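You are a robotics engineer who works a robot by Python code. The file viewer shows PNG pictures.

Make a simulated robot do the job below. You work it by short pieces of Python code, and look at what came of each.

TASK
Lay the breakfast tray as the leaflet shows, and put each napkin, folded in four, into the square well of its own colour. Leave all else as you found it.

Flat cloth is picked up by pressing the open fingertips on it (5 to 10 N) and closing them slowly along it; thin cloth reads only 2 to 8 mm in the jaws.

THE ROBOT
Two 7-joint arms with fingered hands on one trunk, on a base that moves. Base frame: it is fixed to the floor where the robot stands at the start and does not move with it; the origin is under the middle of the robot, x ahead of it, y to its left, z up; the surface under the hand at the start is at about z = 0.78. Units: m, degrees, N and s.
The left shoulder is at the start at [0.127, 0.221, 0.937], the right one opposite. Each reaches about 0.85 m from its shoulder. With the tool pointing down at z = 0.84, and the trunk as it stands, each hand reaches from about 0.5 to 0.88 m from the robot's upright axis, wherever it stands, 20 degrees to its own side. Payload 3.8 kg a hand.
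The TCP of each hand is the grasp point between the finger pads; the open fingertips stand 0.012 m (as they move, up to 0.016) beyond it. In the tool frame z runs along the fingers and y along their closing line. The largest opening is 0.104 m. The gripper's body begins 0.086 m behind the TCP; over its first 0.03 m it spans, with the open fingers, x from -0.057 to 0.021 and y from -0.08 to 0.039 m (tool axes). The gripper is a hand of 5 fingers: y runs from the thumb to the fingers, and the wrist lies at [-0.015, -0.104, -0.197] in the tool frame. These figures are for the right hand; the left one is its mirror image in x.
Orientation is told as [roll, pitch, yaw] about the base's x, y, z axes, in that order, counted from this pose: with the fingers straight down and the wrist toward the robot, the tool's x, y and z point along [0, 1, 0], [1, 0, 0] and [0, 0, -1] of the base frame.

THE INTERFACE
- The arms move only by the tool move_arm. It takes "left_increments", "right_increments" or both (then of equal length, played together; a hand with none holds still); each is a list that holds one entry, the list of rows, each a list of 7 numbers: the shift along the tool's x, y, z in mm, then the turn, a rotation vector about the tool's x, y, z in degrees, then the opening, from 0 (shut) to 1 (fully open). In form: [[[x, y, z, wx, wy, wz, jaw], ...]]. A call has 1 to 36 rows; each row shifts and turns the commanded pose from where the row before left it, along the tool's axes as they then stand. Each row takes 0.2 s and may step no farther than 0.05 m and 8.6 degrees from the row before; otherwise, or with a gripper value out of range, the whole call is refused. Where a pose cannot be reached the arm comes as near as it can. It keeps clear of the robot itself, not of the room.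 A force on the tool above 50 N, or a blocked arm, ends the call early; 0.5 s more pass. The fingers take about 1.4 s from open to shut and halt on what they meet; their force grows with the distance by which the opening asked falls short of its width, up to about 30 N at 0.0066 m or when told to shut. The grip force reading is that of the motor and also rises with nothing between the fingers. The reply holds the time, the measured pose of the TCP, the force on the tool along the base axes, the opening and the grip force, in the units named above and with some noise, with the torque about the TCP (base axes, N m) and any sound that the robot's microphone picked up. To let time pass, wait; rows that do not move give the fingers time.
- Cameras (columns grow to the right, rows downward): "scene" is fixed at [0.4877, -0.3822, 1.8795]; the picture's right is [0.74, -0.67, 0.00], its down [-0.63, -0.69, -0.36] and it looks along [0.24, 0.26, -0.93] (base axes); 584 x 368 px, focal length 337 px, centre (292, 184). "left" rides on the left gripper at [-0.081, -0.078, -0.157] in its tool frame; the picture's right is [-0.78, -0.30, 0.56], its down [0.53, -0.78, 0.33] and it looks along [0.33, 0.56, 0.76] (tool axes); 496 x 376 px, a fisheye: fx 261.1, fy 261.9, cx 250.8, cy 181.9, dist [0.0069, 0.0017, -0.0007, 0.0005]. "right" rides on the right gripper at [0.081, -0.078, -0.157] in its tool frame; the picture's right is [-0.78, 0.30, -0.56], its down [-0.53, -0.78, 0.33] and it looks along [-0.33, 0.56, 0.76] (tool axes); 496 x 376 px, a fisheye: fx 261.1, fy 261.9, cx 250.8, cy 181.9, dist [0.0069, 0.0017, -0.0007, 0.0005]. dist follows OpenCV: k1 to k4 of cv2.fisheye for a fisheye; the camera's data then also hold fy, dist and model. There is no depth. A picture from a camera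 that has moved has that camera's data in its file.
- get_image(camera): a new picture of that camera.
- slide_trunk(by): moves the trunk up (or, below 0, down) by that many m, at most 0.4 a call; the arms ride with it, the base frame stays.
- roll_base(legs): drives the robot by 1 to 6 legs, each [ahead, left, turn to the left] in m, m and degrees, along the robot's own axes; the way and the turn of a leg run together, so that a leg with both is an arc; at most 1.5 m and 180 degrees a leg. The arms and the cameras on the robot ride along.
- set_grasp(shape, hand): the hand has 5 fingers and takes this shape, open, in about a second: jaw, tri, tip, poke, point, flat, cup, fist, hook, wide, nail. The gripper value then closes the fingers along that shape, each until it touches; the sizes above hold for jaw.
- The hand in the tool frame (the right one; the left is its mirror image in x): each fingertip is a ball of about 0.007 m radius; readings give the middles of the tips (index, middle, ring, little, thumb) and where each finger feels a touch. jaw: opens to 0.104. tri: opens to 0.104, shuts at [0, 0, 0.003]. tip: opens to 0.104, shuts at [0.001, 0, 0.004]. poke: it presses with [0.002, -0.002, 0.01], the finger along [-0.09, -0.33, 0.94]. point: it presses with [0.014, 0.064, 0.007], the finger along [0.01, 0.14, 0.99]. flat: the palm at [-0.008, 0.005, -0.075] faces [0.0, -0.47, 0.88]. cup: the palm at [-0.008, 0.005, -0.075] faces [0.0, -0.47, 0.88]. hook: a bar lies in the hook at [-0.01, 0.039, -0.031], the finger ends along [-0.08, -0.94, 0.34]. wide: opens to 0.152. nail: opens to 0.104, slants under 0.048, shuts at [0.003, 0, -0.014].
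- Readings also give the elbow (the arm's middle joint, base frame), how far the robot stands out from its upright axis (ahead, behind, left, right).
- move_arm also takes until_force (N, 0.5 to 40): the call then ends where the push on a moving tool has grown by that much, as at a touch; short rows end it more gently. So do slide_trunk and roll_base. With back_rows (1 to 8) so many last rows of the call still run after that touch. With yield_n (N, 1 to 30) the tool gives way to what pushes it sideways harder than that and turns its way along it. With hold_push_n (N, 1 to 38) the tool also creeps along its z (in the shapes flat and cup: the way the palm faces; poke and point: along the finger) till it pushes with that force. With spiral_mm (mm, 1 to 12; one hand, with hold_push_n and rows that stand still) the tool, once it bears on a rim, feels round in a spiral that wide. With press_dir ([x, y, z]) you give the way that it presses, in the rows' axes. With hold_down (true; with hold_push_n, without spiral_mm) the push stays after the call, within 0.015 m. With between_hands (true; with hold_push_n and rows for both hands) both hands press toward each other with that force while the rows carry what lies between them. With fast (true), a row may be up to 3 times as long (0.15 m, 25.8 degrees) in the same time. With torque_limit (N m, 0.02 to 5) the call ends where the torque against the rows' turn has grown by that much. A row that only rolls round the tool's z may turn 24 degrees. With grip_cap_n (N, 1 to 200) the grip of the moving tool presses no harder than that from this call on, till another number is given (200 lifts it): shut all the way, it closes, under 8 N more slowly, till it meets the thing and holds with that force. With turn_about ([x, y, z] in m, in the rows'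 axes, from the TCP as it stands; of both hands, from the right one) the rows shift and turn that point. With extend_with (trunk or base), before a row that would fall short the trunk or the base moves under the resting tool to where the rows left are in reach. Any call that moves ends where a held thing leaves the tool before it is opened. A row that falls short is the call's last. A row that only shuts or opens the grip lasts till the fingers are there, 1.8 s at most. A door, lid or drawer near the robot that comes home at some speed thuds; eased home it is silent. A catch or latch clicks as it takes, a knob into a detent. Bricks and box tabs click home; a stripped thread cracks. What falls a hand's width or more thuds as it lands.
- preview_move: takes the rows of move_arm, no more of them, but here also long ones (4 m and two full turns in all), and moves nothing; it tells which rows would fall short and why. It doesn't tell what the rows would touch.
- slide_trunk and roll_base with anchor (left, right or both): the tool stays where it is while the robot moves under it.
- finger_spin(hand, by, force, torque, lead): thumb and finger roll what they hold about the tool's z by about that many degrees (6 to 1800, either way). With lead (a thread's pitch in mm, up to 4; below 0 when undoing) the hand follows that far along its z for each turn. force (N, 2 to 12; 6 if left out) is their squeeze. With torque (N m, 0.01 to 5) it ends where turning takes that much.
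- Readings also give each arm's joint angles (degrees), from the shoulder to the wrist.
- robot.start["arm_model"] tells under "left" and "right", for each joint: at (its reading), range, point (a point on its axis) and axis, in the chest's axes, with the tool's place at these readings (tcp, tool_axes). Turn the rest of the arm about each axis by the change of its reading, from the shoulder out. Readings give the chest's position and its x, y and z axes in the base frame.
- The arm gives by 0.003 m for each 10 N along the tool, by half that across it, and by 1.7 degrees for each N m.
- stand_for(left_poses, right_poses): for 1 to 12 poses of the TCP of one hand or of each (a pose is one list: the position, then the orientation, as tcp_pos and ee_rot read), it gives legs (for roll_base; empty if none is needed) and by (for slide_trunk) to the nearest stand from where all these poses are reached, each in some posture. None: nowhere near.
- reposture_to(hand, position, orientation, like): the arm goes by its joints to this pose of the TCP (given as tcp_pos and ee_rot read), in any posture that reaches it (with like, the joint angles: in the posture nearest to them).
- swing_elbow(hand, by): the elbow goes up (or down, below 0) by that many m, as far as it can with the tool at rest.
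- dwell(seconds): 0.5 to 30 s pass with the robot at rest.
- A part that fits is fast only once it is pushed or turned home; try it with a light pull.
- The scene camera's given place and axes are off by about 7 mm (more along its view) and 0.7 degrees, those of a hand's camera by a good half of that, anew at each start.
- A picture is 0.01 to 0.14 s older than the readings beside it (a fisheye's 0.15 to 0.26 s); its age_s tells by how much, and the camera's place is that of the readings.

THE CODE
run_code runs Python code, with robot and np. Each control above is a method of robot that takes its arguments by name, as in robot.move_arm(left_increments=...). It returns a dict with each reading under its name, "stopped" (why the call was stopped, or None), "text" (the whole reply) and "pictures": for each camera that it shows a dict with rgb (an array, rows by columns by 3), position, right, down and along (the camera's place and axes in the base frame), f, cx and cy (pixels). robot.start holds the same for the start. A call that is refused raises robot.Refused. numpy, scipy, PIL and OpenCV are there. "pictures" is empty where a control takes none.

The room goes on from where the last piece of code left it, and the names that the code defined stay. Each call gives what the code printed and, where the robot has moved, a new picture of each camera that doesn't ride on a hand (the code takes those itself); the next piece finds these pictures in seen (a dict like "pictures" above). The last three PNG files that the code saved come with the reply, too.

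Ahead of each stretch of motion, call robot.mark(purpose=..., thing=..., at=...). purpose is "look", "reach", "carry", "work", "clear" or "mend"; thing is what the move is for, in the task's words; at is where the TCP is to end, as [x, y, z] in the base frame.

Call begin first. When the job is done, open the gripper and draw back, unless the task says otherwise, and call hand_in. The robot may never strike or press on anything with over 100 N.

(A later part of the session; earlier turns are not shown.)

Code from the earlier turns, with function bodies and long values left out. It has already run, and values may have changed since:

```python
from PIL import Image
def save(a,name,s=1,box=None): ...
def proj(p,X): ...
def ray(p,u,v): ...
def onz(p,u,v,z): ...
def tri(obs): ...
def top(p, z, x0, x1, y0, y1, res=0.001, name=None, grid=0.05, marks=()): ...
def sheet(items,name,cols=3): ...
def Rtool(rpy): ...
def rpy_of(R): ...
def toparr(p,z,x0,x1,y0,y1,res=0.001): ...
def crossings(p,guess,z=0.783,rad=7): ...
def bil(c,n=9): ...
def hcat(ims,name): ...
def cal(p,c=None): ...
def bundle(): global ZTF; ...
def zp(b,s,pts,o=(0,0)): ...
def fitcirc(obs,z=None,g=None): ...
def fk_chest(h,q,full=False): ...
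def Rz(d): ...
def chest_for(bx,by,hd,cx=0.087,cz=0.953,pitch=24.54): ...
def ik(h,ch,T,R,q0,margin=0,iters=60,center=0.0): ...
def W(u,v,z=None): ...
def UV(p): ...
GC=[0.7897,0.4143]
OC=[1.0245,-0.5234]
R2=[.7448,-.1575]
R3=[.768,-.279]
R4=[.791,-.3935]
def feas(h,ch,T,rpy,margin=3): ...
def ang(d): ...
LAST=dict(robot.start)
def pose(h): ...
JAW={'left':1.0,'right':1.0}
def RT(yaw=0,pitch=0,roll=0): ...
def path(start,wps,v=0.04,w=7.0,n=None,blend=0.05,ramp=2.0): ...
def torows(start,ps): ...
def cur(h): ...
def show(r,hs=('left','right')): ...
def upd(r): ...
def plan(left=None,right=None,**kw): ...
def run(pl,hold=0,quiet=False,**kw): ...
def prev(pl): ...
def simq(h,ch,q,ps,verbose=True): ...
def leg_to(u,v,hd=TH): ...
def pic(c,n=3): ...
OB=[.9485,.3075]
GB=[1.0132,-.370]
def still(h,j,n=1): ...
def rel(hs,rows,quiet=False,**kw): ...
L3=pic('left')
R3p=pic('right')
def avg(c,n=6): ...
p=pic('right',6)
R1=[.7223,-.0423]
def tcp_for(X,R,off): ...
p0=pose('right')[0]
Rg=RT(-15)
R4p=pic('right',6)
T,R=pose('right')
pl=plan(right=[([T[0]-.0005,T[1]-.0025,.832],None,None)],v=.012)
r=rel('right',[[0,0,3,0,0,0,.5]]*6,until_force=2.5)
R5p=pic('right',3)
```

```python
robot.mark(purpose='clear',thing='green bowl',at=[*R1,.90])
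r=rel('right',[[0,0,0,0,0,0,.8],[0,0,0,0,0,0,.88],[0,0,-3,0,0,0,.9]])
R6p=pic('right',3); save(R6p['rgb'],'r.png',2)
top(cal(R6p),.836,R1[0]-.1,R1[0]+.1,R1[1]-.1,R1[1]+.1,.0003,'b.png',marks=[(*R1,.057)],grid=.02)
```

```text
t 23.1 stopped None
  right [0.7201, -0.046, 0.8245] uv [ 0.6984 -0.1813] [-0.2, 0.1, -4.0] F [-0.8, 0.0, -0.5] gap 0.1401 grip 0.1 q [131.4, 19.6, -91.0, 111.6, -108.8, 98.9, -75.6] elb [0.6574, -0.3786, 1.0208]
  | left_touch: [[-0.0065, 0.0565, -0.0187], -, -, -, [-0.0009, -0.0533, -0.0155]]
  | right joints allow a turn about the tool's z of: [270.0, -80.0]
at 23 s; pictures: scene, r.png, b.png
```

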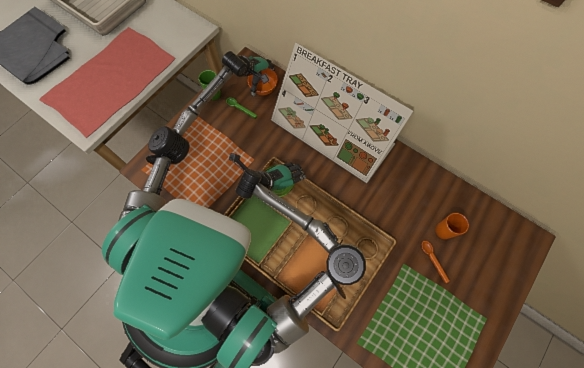

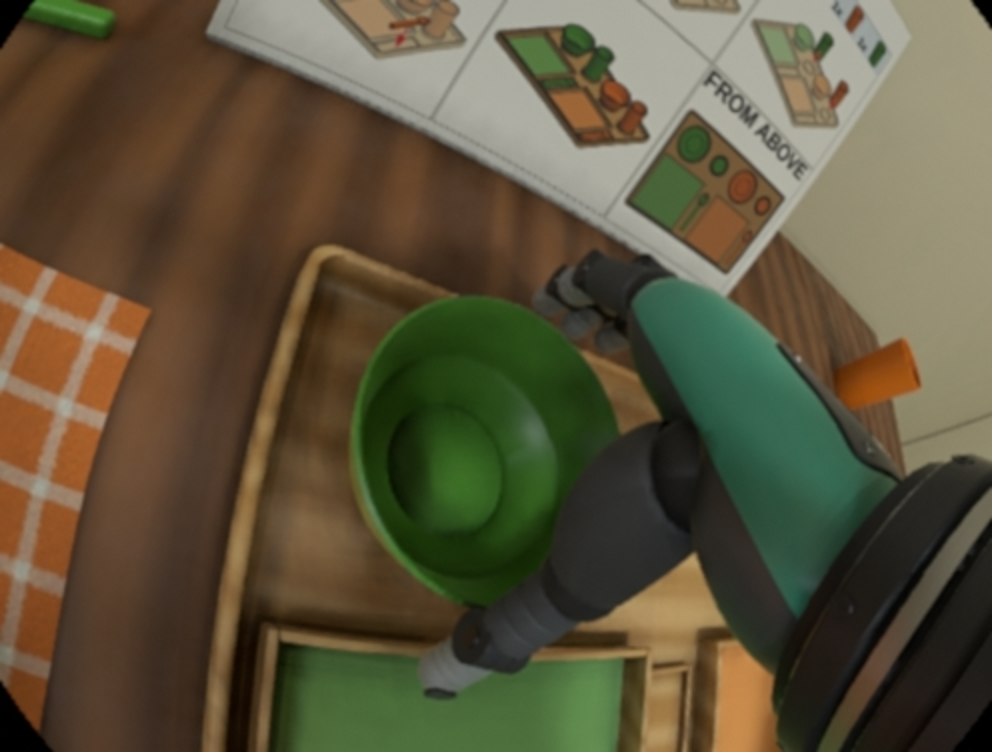

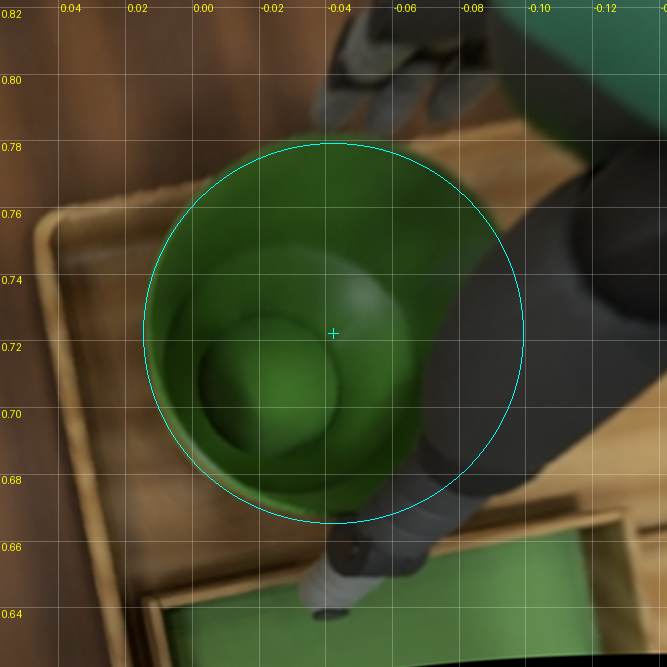

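```python
robot.mark(purpose='carry',thing='orange bowl',at=[*R3,.824])
pL=pose('left')[0];pR=pose('right')[0]; Ro=RT(-30); offL=[-.0035,.002,0]
pl=plan(left=[([pL[0]-.003,pL[1],.89],None,None),(W(.75,.06,.905),RT(-5),None),(W(.70,-.25,.905),RT(-22),None),(tcp_for([*R3,.90],Ro,offL),Ro,None),(tcp_for([*R3,.853],Ro,offL),Ro,None)],
        right=[([pR[0],pR[1],.93],None,.9),(W(.73,-.50,.96),RT(-22),.7),([*OC,.95],RT(-25),.64),([*OC,.915],RT(-25),.64)],v=.036)
print(len(pl['left']),min(np.linalg.norm(a[0]-b[0]) for a,b in zip(pl['left'],pl['right'])))
prev(pl)
```

```text
25 0.35503637375012925
every row is in reach
left fingertips at the last pose, as now bent (base frame): [[0.826, -0.302, 0.853], [0.826, -0.284, 0.85], [0.833, -0.269, 0.852], [0.836, -0.253, 0.872], [0.71, -0.255, 0.851]]
right fingertips at the last pose, as now bent (base frame): [[1.096, -0.536, 0.924], [1.093, -0.553, 0.923], [1.09, -0.569, 0.926], [1.082, -0.584, 0.947], [0.949, -0.506, 0.925]]
at 23 s; pictures: scene
```

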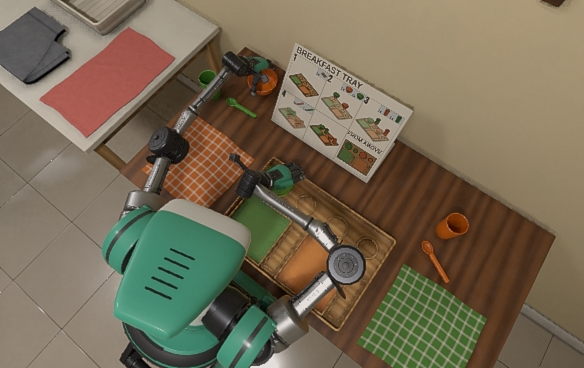

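```python
r=run(pl,hold=1)
L4=pic('left');R7=pic('right')
hcat([Image.fromarray(p['rgb']).resize((744,564)) for p in(L4,R7)],'a.png')
T=pose('left')[0]
def tv(p,z,c,half=.1,res=.0004,marks=(),grid=.02): return top(cal(p),z,c[0]-half,c[0]+half,c[1]-half,c[1]+half,res,marks=marks,grid=grid)
hcat([tv(L4,T[2]+.0125,R3,marks=[(*R3,.057)]),tv(L4,.789,np.add(R3,[-.02,-.06]),marks=[(*R3,.036),(*R4,.033)]),tv(R7,.878,OC,marks=[(*OC,.034)])],'b.png')
```

```text
t 29.5 stopped None
  left [0.7672, -0.274, 0.8523] uv [ 0.7015 -0.4141] [0.1, -0.2, -19.1] F [0.9, -0.1, -0.5] gap 0.1005 grip 12.5 q [124.6, -2.3, -81.8, 86.3, 67.8, -79.3, 60.5] elb [0.5785, 0.0853, 0.9968]
  right [1.0229, -0.5219, 0.9153] uv [ 0.9058 -0.7059] [0.0, 0.0, -14.2] F [0.8, 0.7, 0.2] gap 0.0954 grip 0.0 q [133.0, 52.6, -89.1, 51.6, -105.8, 75.5, -156.3] elb [0.608, -0.5369, 1.0063]
  | left_touch: [[-0.0076, 0.0572, -0.017], -, -, -, [-0.0012, -0.0518, -0.0149]]
  | left joints allow a turn about the tool's z of: [100.0, -50.0]
  | right joints allow a turn about the tool's z of: [50.0, -10.0]
at 30 s; pictures: scene, a.png, b.png
```

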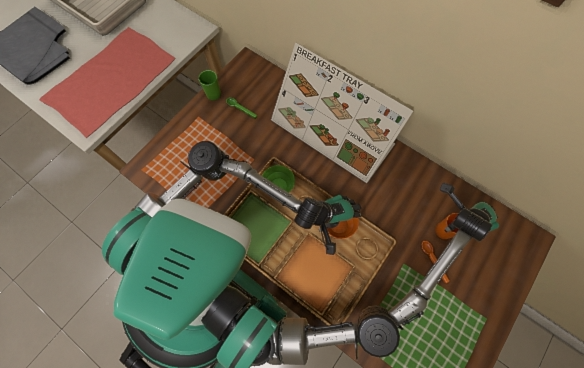

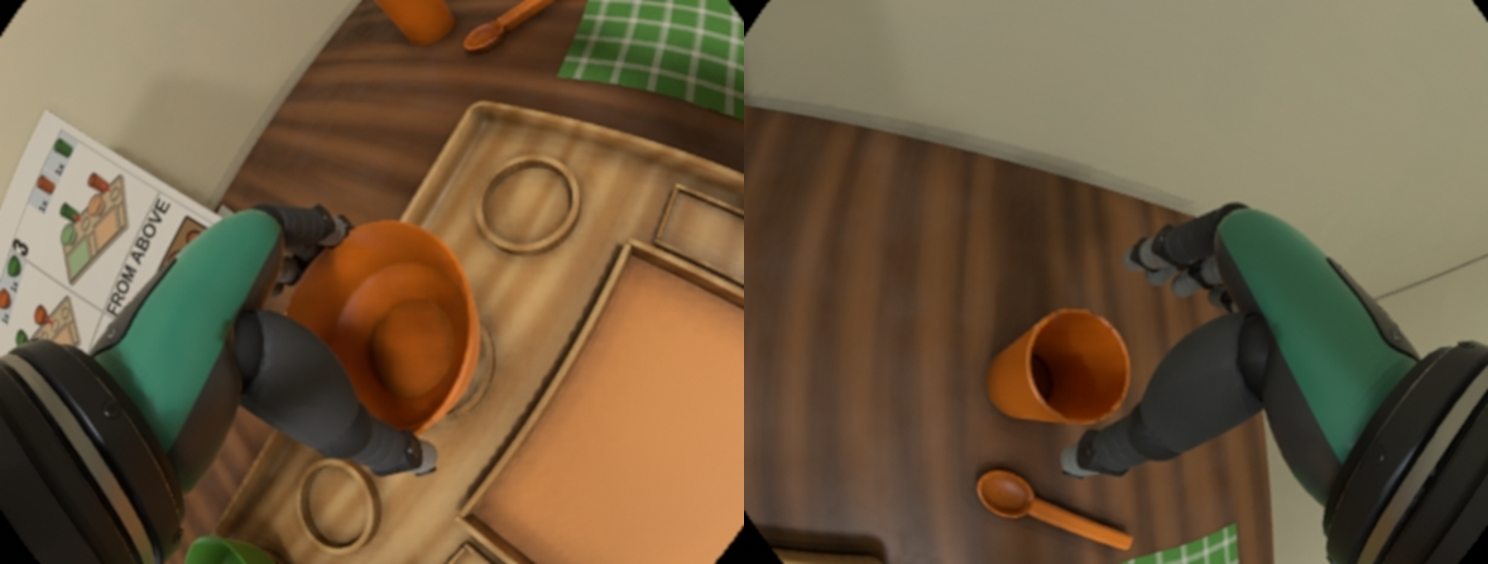

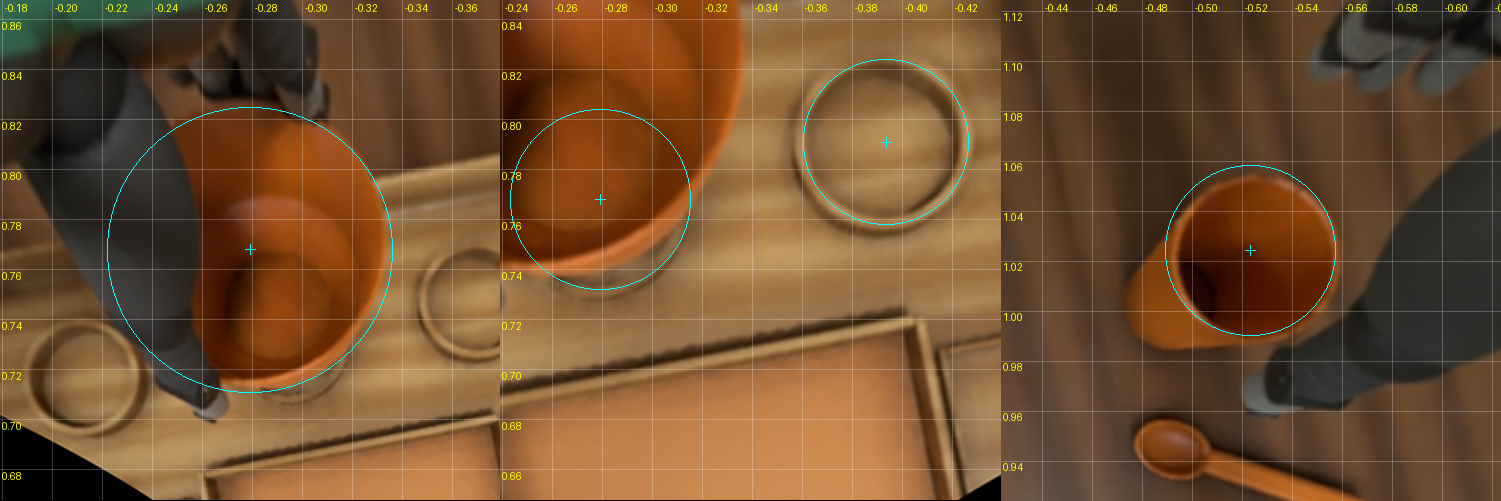

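```python
T,R=pose('left')
r=run(plan(left=[([T[0]-.0005,T[1]-.002,.832],None,None)],v=.012),quiet=True)
r=rel('left',[[0,0,3,0,0,0,.5]]*6,until_force=2.5)
if r['stopped'] and r['left_tcp_pos'][2]<.8265:
    robot.mark(purpose='clear',thing='orange bowl',at=[*R3,.92])
    r=rel('left',[[0,0,0,0,0,0,.8],[0,0,0,0,0,0,.88],[0,0,-3,0,0,0,.9]])
L5=pic('left'); save(L5['rgb'],'l.png',2)
hcat([tv(L5,.837,R3,marks=[(*R3,.057)]),tv(L5,.793,R4,marks=[(*R4,.033)]),tv(L5,.793,R2,marks=[(*R2,.033)])],'b.png')
```

```text
t 32.1 stopped stopped in row 4 (left hand): the force on the tool changed by as much as was asked; the commanded pose now lies on the row's line, as far along as the tool got
  left [0.7666, -0.2765, 0.8287] uv [ 0.7005 -0.4165] [0.1, -0.3, -19.1] F [0.6, -0.1, 0.0] gap 0.1004 grip 12.2 q [126.8, -2.0, -87.0, 87.5, 69.4, -74.9, 63.4] elb [0.584, 0.0854, 1.002]
  | left_touch: [[-0.0081, 0.0582, -0.0174], -, -, -, [-0.0012, -0.0512, -0.015]]
  | left joints allow a turn about the tool's z of: [100.0, -50.0]
  | stopped in row 4 (left hand): the force on the tool changed by as much as was asked; the commanded pose now lies on the row's line, as far along as the tool got
at 32 s; pictures: scene, l.png, b.png
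```

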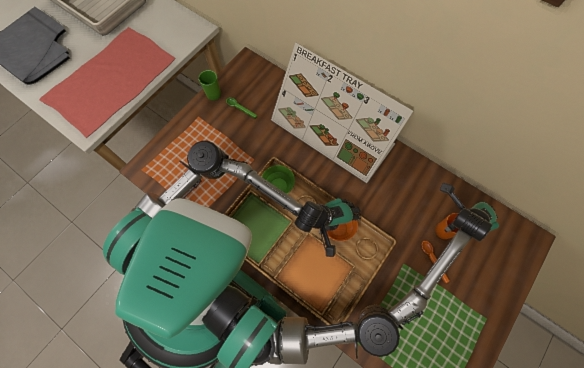

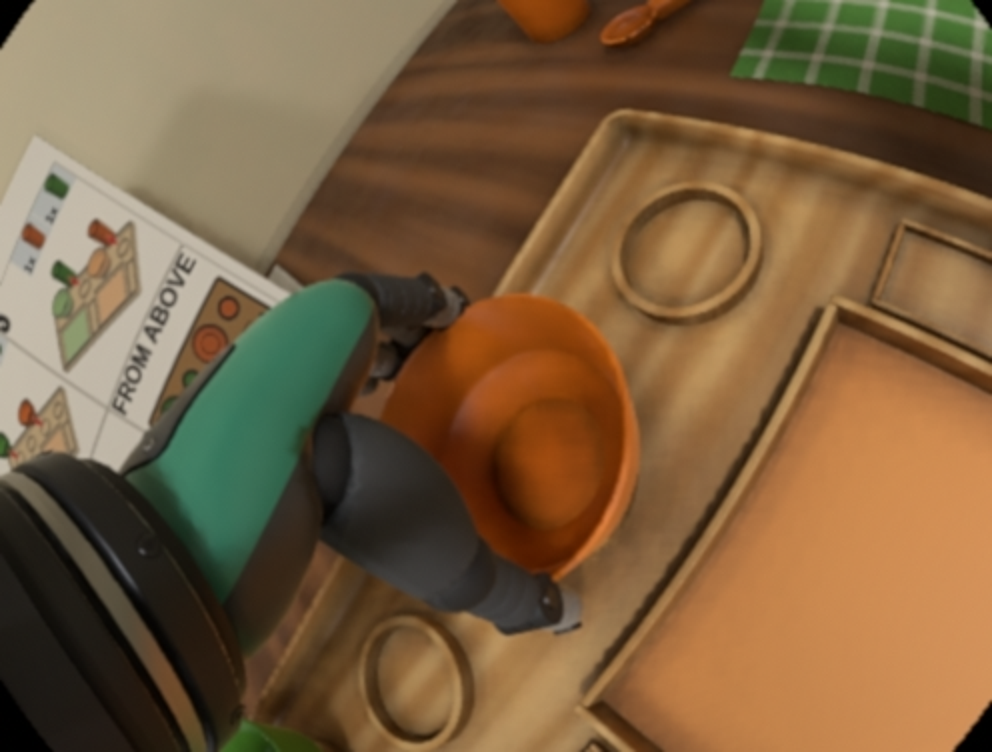

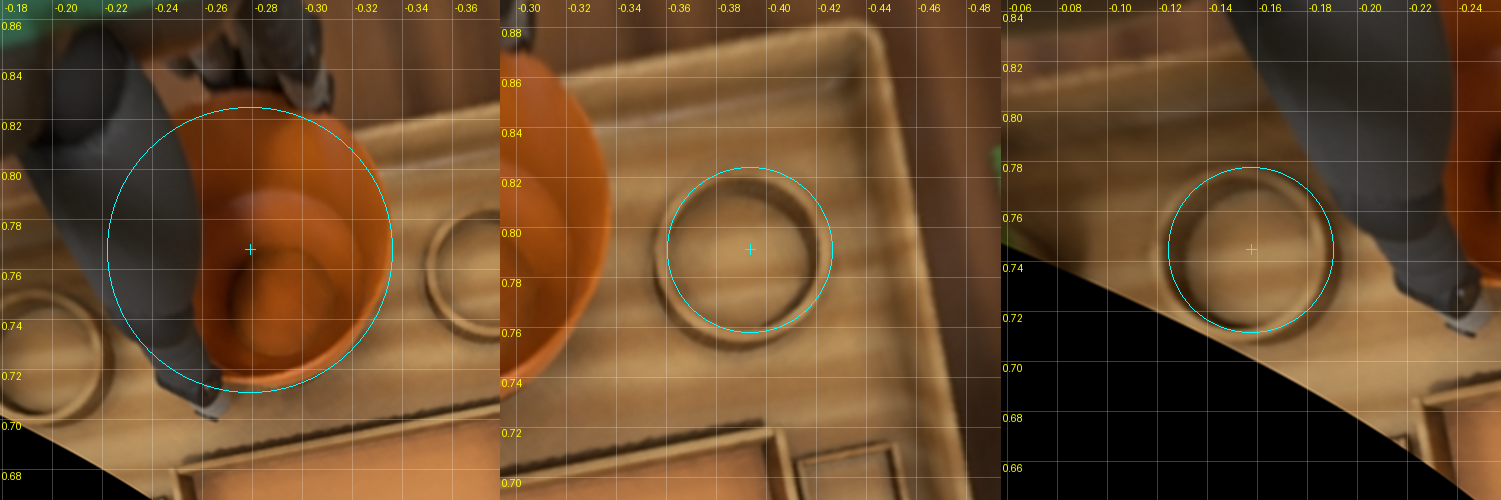

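```python
def wrel(h,ds,j=None,**kw):
    R=pose(h)[1]; j=JAW[h] if j is None else j
    return rel(h,[[*(R.T@np.array(d,float)),0,0,0,j] for d in ds],**kw)
r=wrel('left',[[-2,1,.5],[-2,1,0]],quiet=True)
r=rel('left',[[0,0,2,0,0,0,.5]]*6,until_force=2.5)
L5=pic('left'); save(L5['rgb'],'l.png',2)
hcat([tv(L5,.837,R3,marks=[(*R3,.057)]),tv(L5,.793,R4,marks=[(*R4,.033)]),tv(L5,.793,R2,marks=[(*R2,.033)])],'b.png')
```

```text
t 34.3 stopped stopped in row 5 (left hand): the force on the tool changed by as much as was asked; the commanded pose now lies on the row's line, as far along as the tool got
  left [0.7626, -0.2746, 0.8233] uv [ 0.6969 -0.4139] [0.1, -0.2, -19.1] F [0.6, 0.2, -0.9] gap 0.1003 grip 12.0 q [126.4, -1.3, -87.0, 89.1, 68.8, -75.2, 64.3] elb [0.5772, 0.0909, 0.9979]
  | left_touch: [[-0.0079, 0.058, -0.017], -, -, -, [-0.0001, -0.0506, -0.0146]]
  | left joints allow a turn about the tool's z of: [110.0, -60.0]
  | stopped in row 5 (left hand): the force on the tool changed by as much as was asked; the commanded pose now lies on the row's line, as far along as the tool got
at 34 s; pictures: scene, l.png, b.png
```

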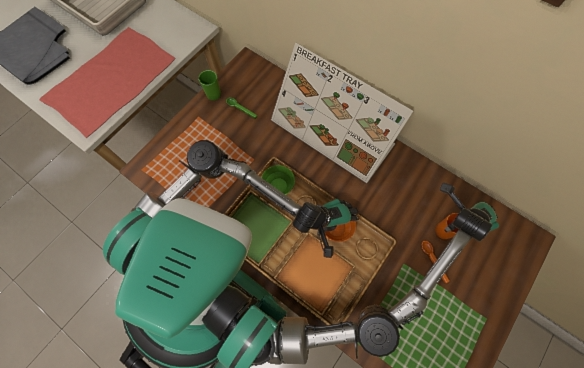

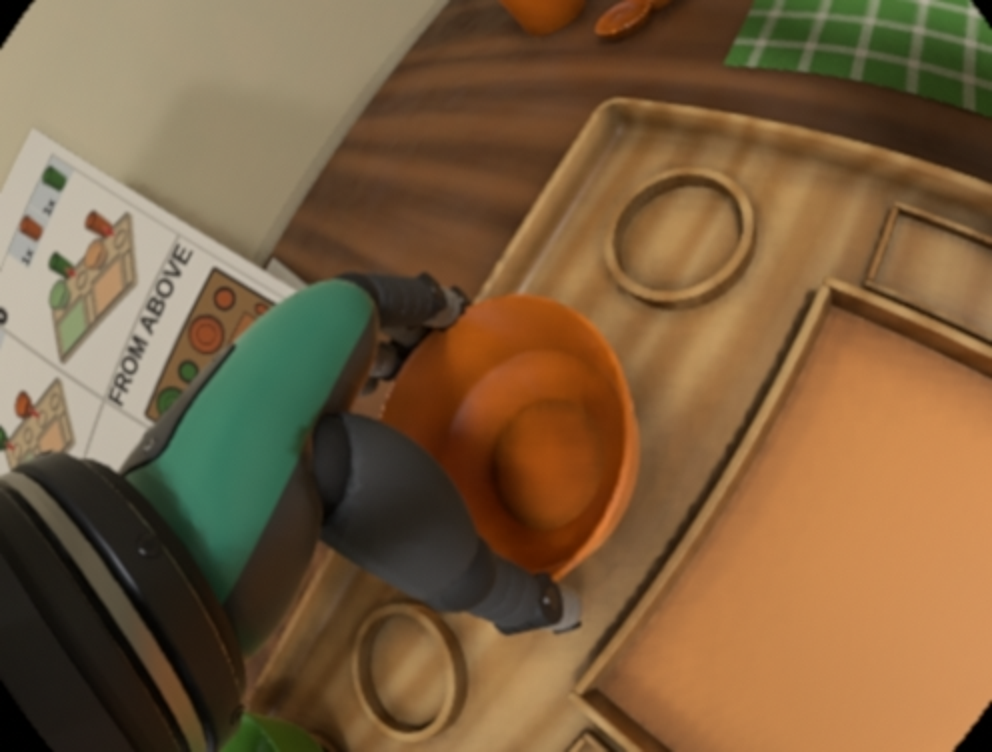

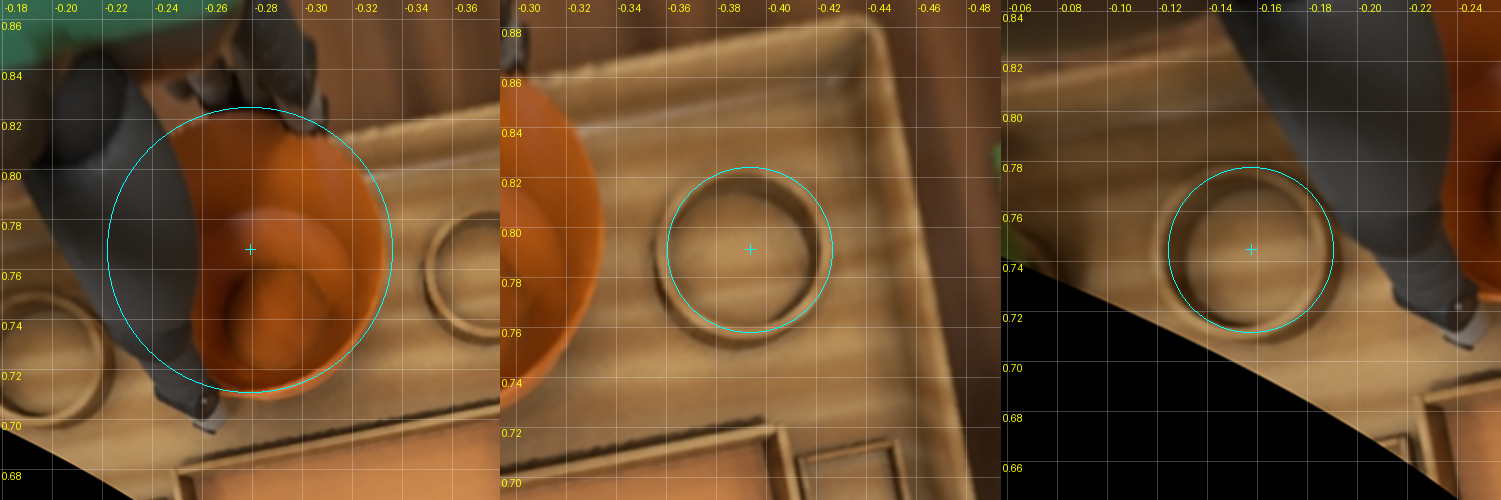

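```python
robot.mark(purpose='clear',thing='orange bowl',at=[*R3,.93])
r=rel('left',[[0,0,0,0,0,0,.8],[0,0,0,0,0,0,.88],[0,0,-3,0,0,0,.9]],quiet=True)
L6=pic('left')
OC=[1.022,-.5248]
robot.mark(purpose='reach',thing='orange cup and green cup',at=[*OC,.858])
pL=pose('left')[0]
pl=plan(left=[([pL[0],pL[1],.93],None,.9),(W(.72,.02,.96),RT(-5),.7),([*GC,.955],RT(10),.64),([*GC,.915],RT(10),.64)],right=[([*OC,.90],RT(-25),.64),([*OC,.858],RT(-25),.6)],v=.038)
r=run(pl,hold=1)
L7=pic('left');R8=pic('right')
hcat([Image.fromarray(p['rgb']).resize((744,564)) for p in(L7,R8)],'a.png')
hcat([tv(L6,.837,R3,marks=[(*R3,.057)]),tv(L7,.878,GC,marks=[(*GC,.034)]),tv(R8,.878,OC,marks=[(*OC,.034)])],'b.png')
```

```text
t 42.2 stopped None
  left [0.79, 0.4148, 0.9139] uv [0.8542 0.2579] [0.1, 0.3, 21.1] F [-0.5, -0.3, 0.5] gap 0.095 grip 0.0 q [133.7, 64.5, -86.7, 72.0, 80.7, -77.0, 16.9] elb [0.3869, 0.3439, 0.9904]
  right [1.0237, -0.5254, 0.8579] uv [ 0.9059 -0.7095] [0.0, 0.0, -14.2] F [0.4, 0.4, 0.1] gap 0.0898 grip 0.2 q [129.4, 57.2, -92.2, 58.4, -105.3, 69.8, -152.2] elb [0.5991, -0.555, 0.9821]
  | left joints allow a turn about the tool's z of: [50.0, -100.0]
  | right joints allow a turn about the tool's z of: [60.0, -10.0]
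at 42 s; pictures: scene, a.png, b.png
```

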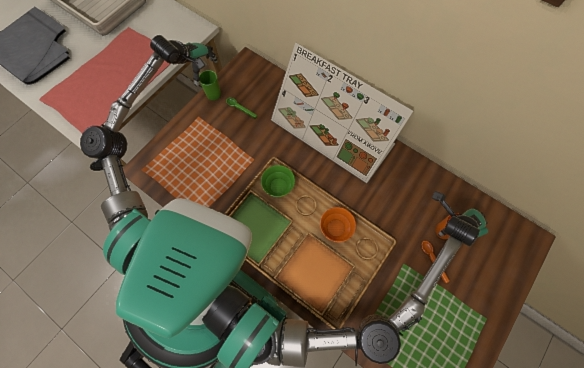

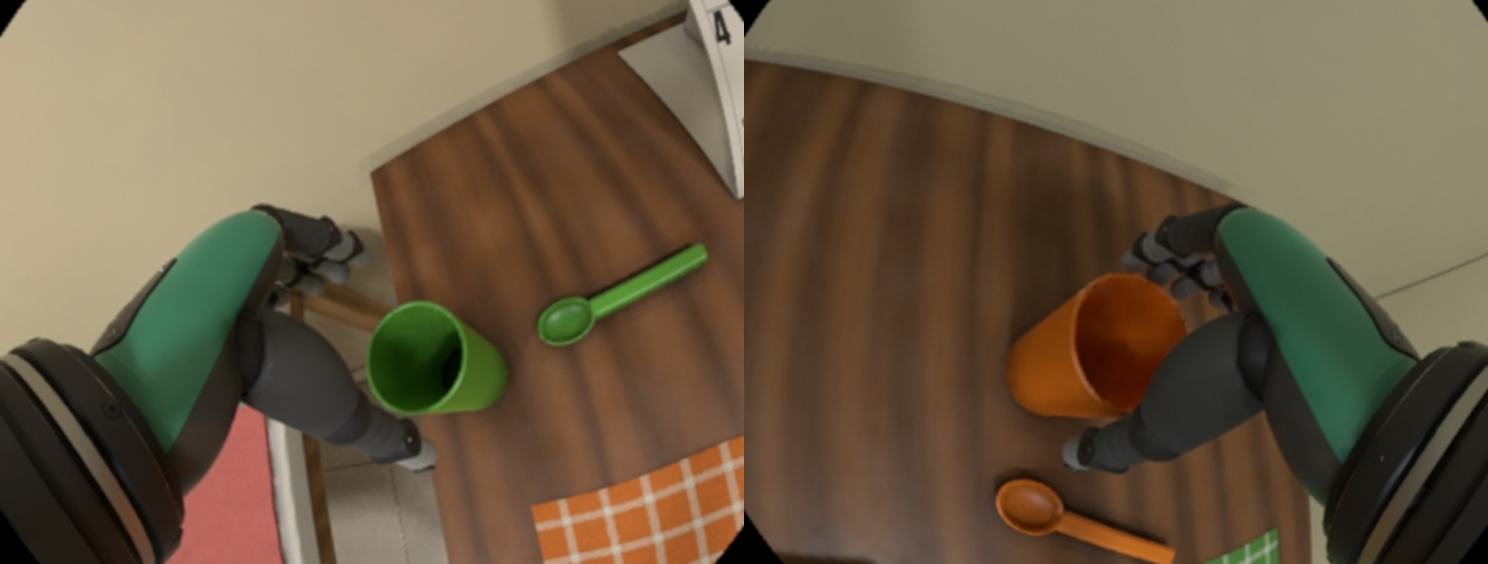

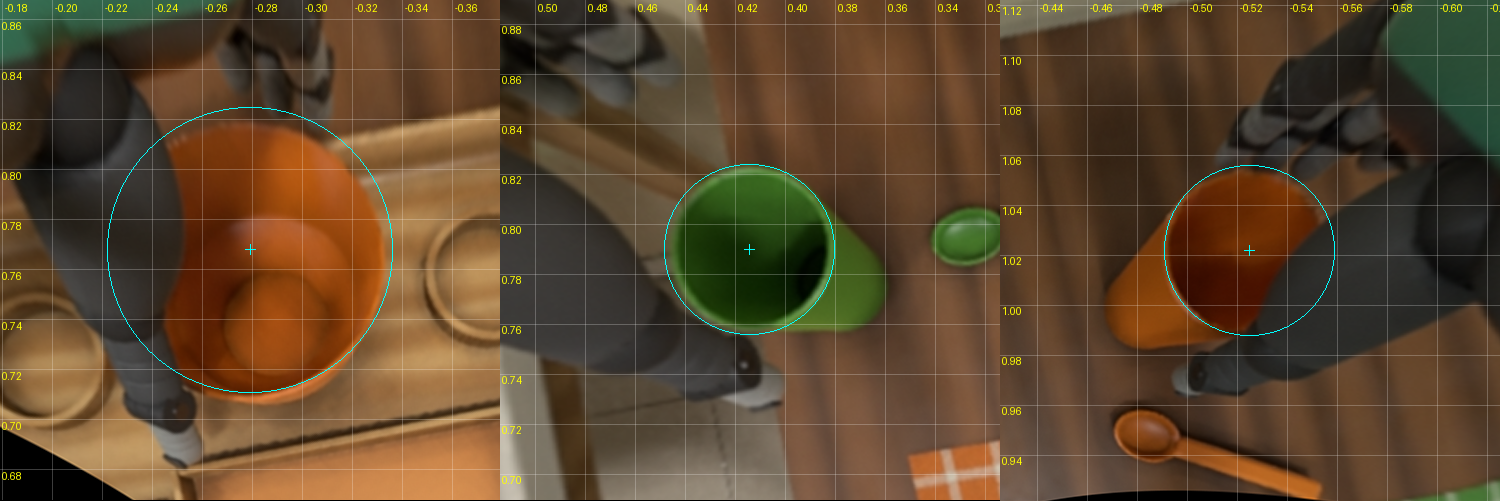

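```python
GC=[.790,.4137]
r=run(plan(left=[([*GC,.858],RT(10),.6)],v=.02),quiet=True)
r=rel(['left','right'],[[0]*6+[j] for j in(.52,.46,.4,.3,.2,.2)],grip_cap_n=12)
print(r['left_fingertips'],r['right_fingertips'])
L8=pic('left');R9=pic('right')
hcat([Image.fromarray(p['rgb']).resize((744,564)) for p in(L8,R9)],'a.png')
hcat([tv(L8,.878,GC,marks=[(*GC,.034)]),tv(R9,.878,OC,marks=[(*OC,.034)]),tv(R9,.78,OC,marks=[(*OC,.028)])],'b.png')
```

```text
t 46.1 stopped None
  left [0.7909, 0.4127, 0.8575] uv [0.8547 0.2557] [0.1, 0.3, 21.1] F [0.2, 0.0, 0.4] gap 0.0555 grip 11.7 q [127.5, 68.4, -87.2, 77.8, 79.3, -70.7, 19.8] elb [0.3726, 0.35, 0.9706]
  right [1.0237, -0.5254, 0.8579] uv [ 0.9059 -0.7095] [0.0, 0.0, -14.2] F [0.0, -1.2, -0.5] gap 0.0566 grip 11.8 q [129.4, 57.2, -92.2, 58.4, -105.3, 69.9, -152.2] elb [0.5991, -0.555, 0.9821]
  | left_touch: [[-0.005, 0.0324, 0.0037], [0.01, 0.0323, 0.003], -, -, [0.001, -0.0289, 0.0027]]
  | right_touch: [[0.0049, 0.0341, 0.0035], [-0.0097, 0.0305, 0.0033], -, -, [0.0008, -0.0298, 0.0027]]
  | left joints allow a turn about the tool's z of: [60.0, -110.0]
  | right joints allow a turn about the tool's z of: [60.0, -10.0]
[[-0.0053, 0.0363, 0.0037], [0.0114, 0.0369, 0.0037], [0.0274, 0.0309, -0.0002], [0.042, 0.032, -0.0115], [0.0001, -0.0347, 0.0028]] [[0.0058, 0.0378, 0.0046], [-0.0109, 0.0355, 0.0042], [-0.0275, 0.032, -0.0005], [-0.0436, 0.0345, -0.0121], [0.0001, -0.0346, 0.0032]]
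at 46 s; pictures: scene, a.png, b.png
```

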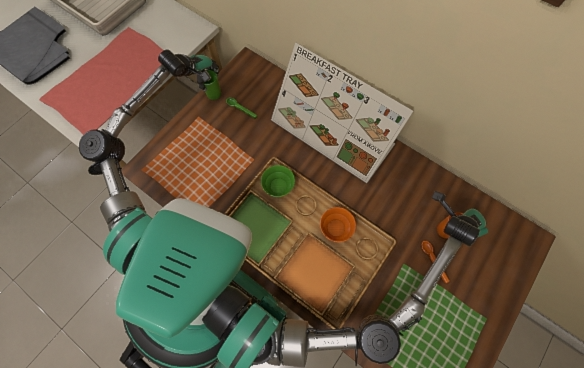

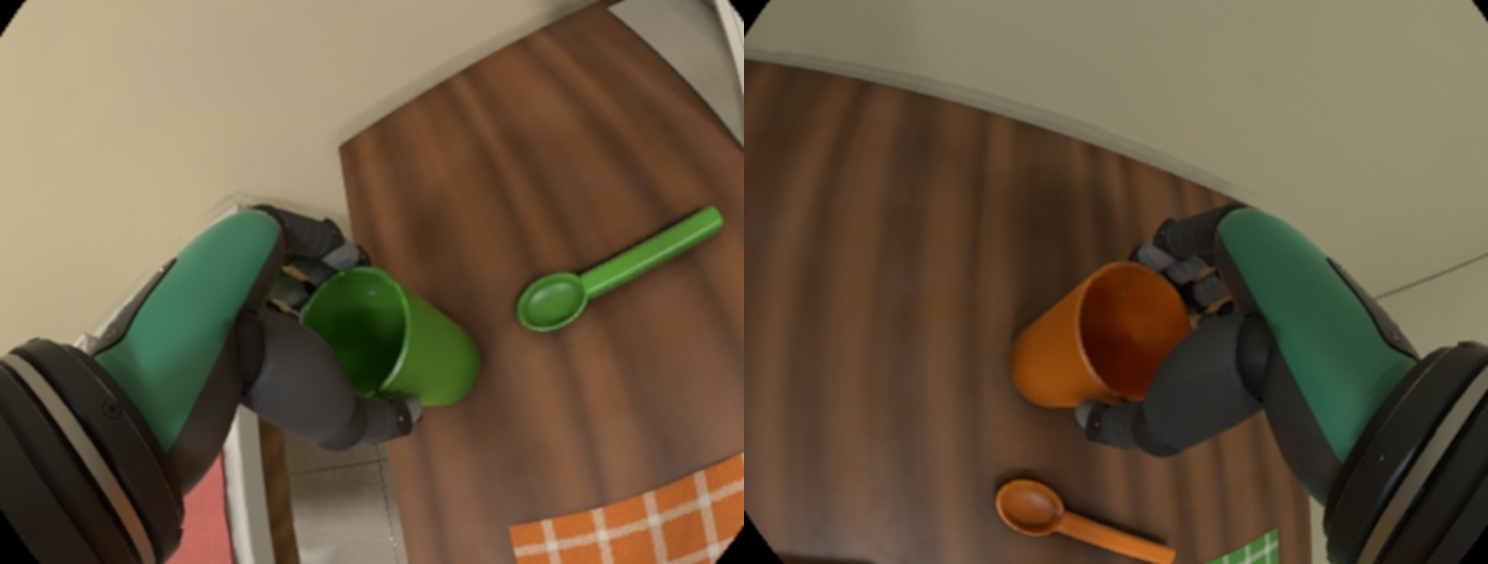

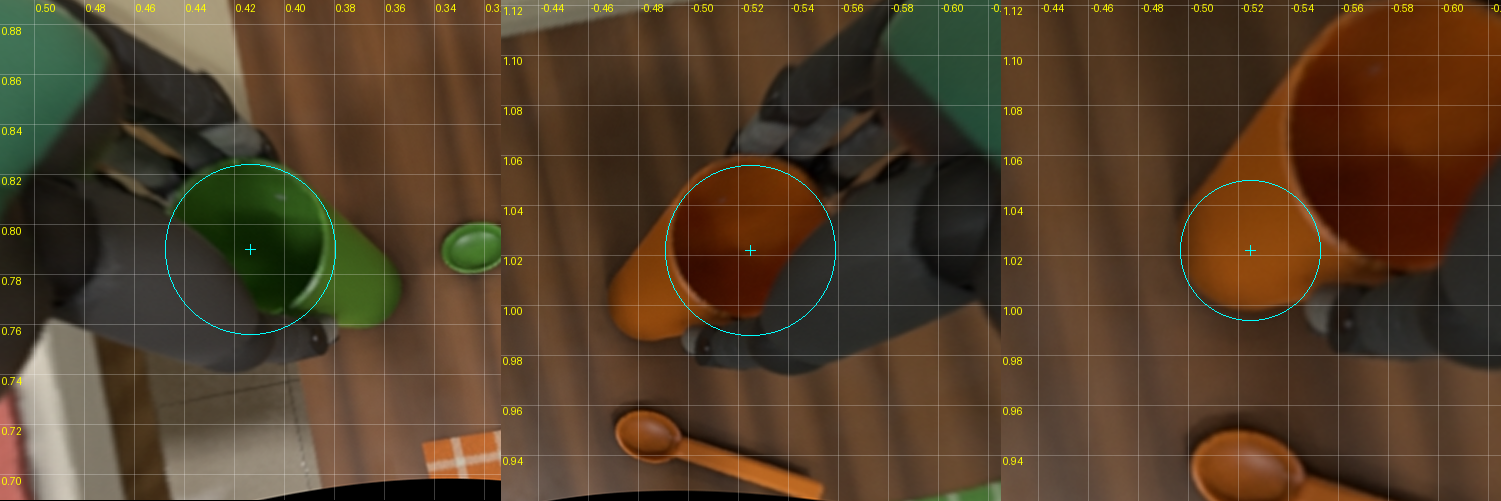

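```python
R2=[.7440,-.1568];R4=[.7900,-.3920]
robot.mark(purpose='carry',thing='orange cup and green cup',at=[*R4,.867])
pL=pose('left')[0];pR=pose('right')[0]; Rl=RT(-25);Rr_=RT(5); oL=[0,.002,0];oR=[0,.002,0]
pl=plan(left=[([pL[0],pL[1],.945],None,None),(W(.72,.0,.96),RT(-8),None),(tcp_for([*R2,.955],Rl,oL),Rl,None),(tcp_for([*R2,.889],Rl,oL),Rl,None)],
        right=[([pR[0],pR[1],.935],None,None),(tcp_for([*R4,.94],Rr_,oR),Rr_,None),(tcp_for([*R4,.889],Rr_,oR),Rr_,None)],v=.036,blend=.04)
t=robot.preview_move(**{h+'_increments':[torows(cur(h),ps)] for h,ps in pl.items()})['text'];print(t)
if t.startswith('every row'):
    r=run(pl,hold=1)
    L9=pic('left');R10=pic('right')
    hcat([Image.fromarray(p['rgb']).resize((744,564)) for p in(L9,R10)],'a.png')
    zl=pose('left')[0][2]-.078;zr=pose('right')[0][2]-.078
    hcat([tv(L9,zl,R2,.055,.0003,marks=[(*R2,.027)]),tv(L9,.794,R2,.055,.0003,marks=[(*R2,.033)]),tv(R10,zr,R4,.055,.0003,marks=[(*R4,.027)]),tv(R10,.794,R4,.055,.0003,marks=[(*R4,.033)])],'b.png')
```

```text
every row is in reach
left fingertips at the last pose, as now bent (base frame): [[0.77, -0.17, 0.886], [0.776, -0.154, 0.886], [0.773, -0.137, 0.89], [0.778, -0.123, 0.902], [0.703, -0.147, 0.886]]
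right fingertips at the last pose, as now bent (base frame): [[0.822, -0.376, 0.885], [0.825, -0.393, 0.885], [0.826, -0.409, 0.889], [0.832, -0.424, 0.901], [0.755, -0.401, 0.886]]
t 51.0 stopped None
  left [0.7376, -0.1548, 0.8887] uv [ 0.695  -0.2915] [0.2, -0.2, -14.5] F [0.7, -0.1, -0.9] gap 0.0544 grip 12.0 q [137.8, 20.7, -86.8, 106.6, 80.8, -77.1, 64.3] elb [0.5336, 0.1948, 1.0501]
  right [0.7876, -0.3904, 0.8889] uv [ 0.6996 -0.5323] [0.0, -0.1, 15.9] F [-0.8, 0.7, -0.6] gap 0.0561 grip 11.6 q [134.7, 88.0, -82.4, 122.3, -93.2, 80.8, -149.4] elb [0.4729, -0.64, 0.954]
  | left_touch: [[-0.0051, 0.0315, 0.0044], [0.0099, 0.0312, 0.0039], -, -, [-0.0001, -0.0304, 0.0032]]
  | right_touch: [[0.0053, 0.0339, 0.0037], [-0.0101, 0.031, 0.0034], -, -, [0.001, -0.0289, 0.003]]
  | left joints allow a turn about the tool's z of: [140.0, -110.0]
  | right joints allow a turn about the tool's z of: [140.0, -10.0]
at 51 s; pictures: scene, a.png, b.png
```

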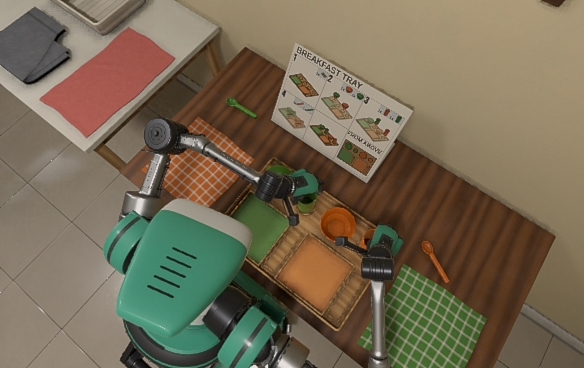

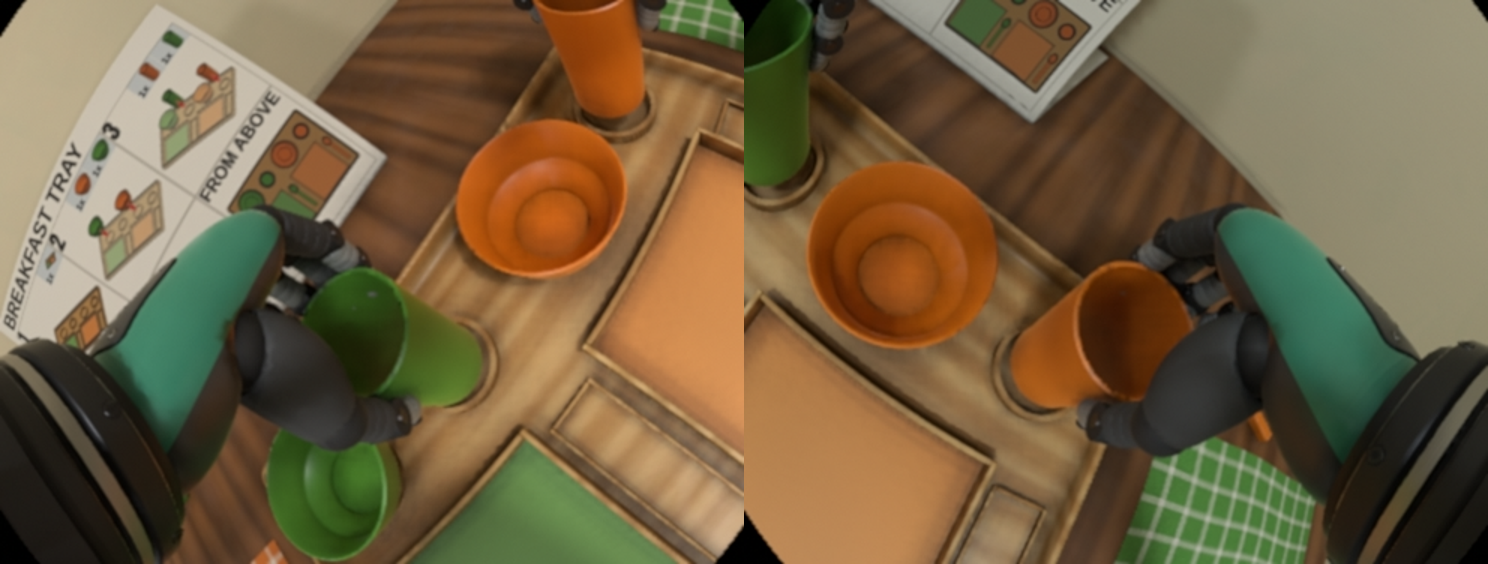

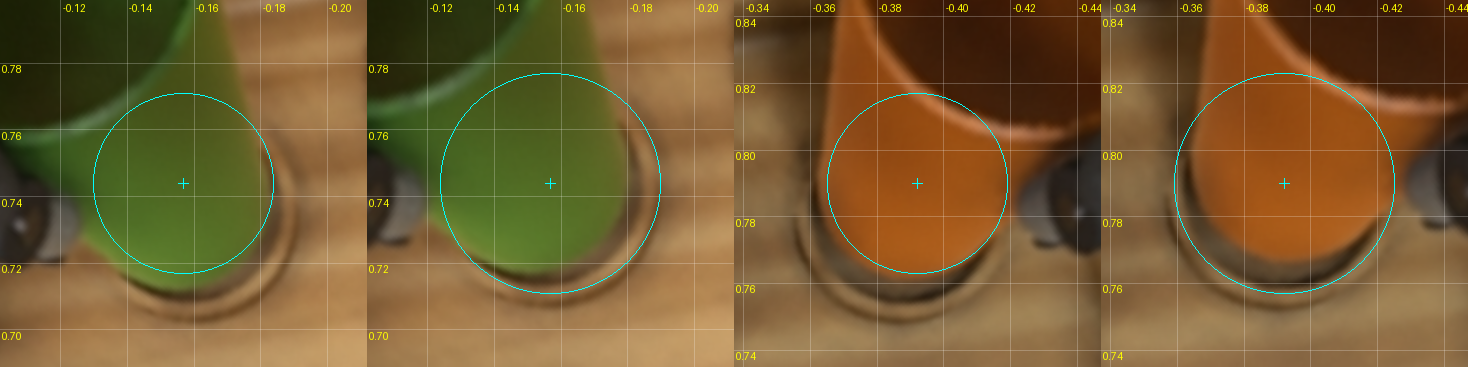

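```python
hcat([tv(R10,zl,R2,.055,.0003,marks=[(*R2,.027)]),tv(R10,.794,R2,.055,.0003,marks=[(*R2,.033)]),tv(L9,zr,R4,.055,.0003,marks=[(*R4,.027)]),tv(L9,.794,R4,.055,.0003,marks=[(*R4,.033)])],'b.png')
```

```text
at 51 s; pictures: b.png
```

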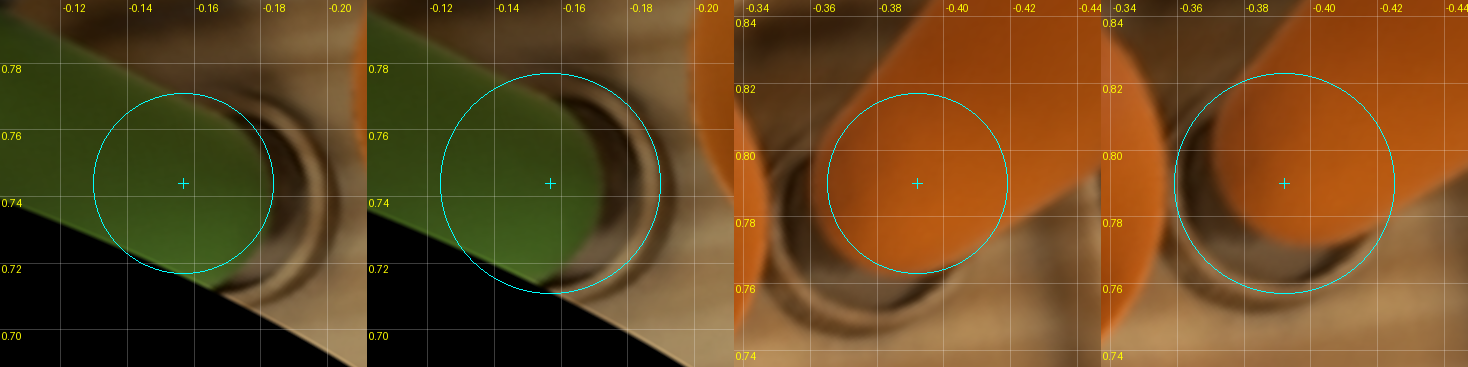

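```python
pL=pose('left')[0];pR=pose('right')[0]
pl=plan(left=[(pL+[.005,-.002,-.006],None,None),(pL+[.005,-.002,-.012],None,None)],right=[(pR+[.0007,-.0027,-.006],None,None),(pR+[.0007,-.0027,-.012],None,None)],v=.008)
r=run(pl,quiet=True)
r=rel('right',[[0,0,2.5,0,0,0,.2]]*8,until_force=2.5)
r=rel('left',[[0,0,2.5,0,0,0,.2]]*8,until_force=2.5)
L10=pic('left');R11=pic('right')
hcat([Image.fromarray(p['rgb']).resize((744,564)) for p in(L10,R11)],'a.png')
```

```text
t 53.5 stopped stopped in row 4 (right hand): the force on the tool changed by as much as was asked; the commanded pose now lies on the row's line, as far along as the tool got
  right [0.7892, -0.3942, 0.8704] uv [ 0.7004 -0.5363] [-0.1, -0.1, 15.9] F [0.1, -0.3, -0.8] gap 0.0552 grip 12.2 q [132.5, 89.8, -83.3, 123.8, -94.7, 78.2, -149.7] elb [0.4646, -0.6448, 0.9471]
  | left_touch: [[-0.0051, 0.0325, 0.0045], [0.01, 0.0319, 0.0041], -, -, [0.0003, -0.0297, 0.0029]]
  | right_touch: [[0.005, 0.0344, 0.0037], [-0.0097, 0.0311, 0.004], -, -, [-0.0001, -0.0285, 0.0029]]
  | right joints allow a turn about the tool's z of: [150.0, -10.0]
  | stopped in row 4 (right hand): the force on the tool changed by as much as was asked; the commanded pose now lies on the row's line, as far along as the tool got
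t 55.5 stopped stopped in row 7 (left hand): the force on the tool changed by as much as was asked; the commanded pose now lies on the row's line, as far along as the tool got
  left [0.7428, -0.1586, 0.8653] uv [ 0.6994 -0.2962] [0.2, -0.2, -14.5] F [0.1, 0.3, -0.9] gap 0.0547 grip 12.0 q [135.6, 20.4, -88.5, 107.4, 77.7, -75.6, 65.6] elb [0.5429, 0.1977, 1.037]
  | left_touch: [[-0.0048, 0.0318, 0.0037], [0.01, 0.031, 0.0053], -, -, [0.0006, -0.0306, 0.0026]]
  | right_touch: [[0.005, 0.0347, 0.0037], [-0.0092, 0.031, 0.0046], -, -, [0.0009, -0.0289, 0.0023]]
  | left joints allow a turn about the tool's z of: [140.0, -120.0]
  | stopped in row 7 (left hand): the force on the tool changed by as much as was asked; the commanded pose now lies on the row's line, as far along as the tool got
at 56 s; pictures: scene, a.png
```

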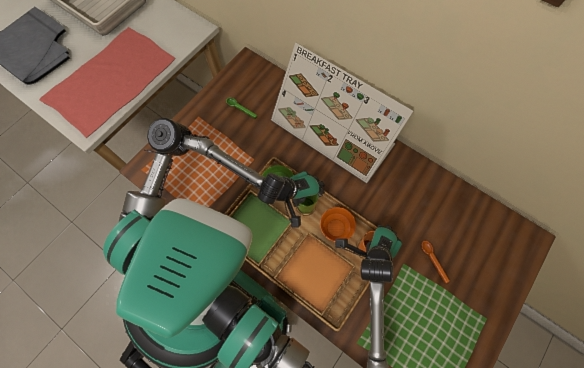

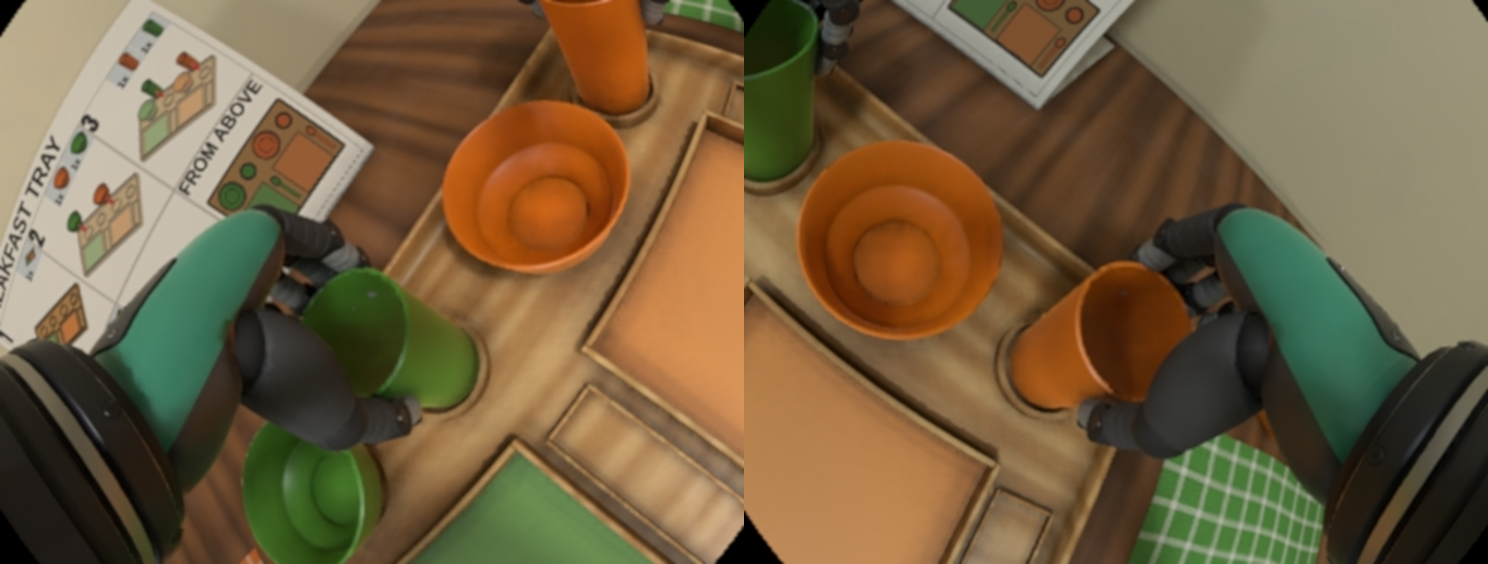

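```python
zr=pose('right')[0][2]-.078
hcat([tv(R11,zr,R4,.055,.00015,marks=[(*R4,.027),(*R4,.033)],grid=.01),tv(L10,zr,R4,.055,.00015,marks=[(*R4,.027),(*R4,.033)],grid=.01)],'b.png')
hcat([tv(L10,.793,R2,.055,.00015,marks=[(*R2,.027),(*R2,.033)],grid=.01),tv(R11,.793,R2,.055,.00015,marks=[(*R2,.027),(*R2,.033)],grid=.01)],'a.png')
```

```text
at 56 s; pictures: b.png, a.png
```

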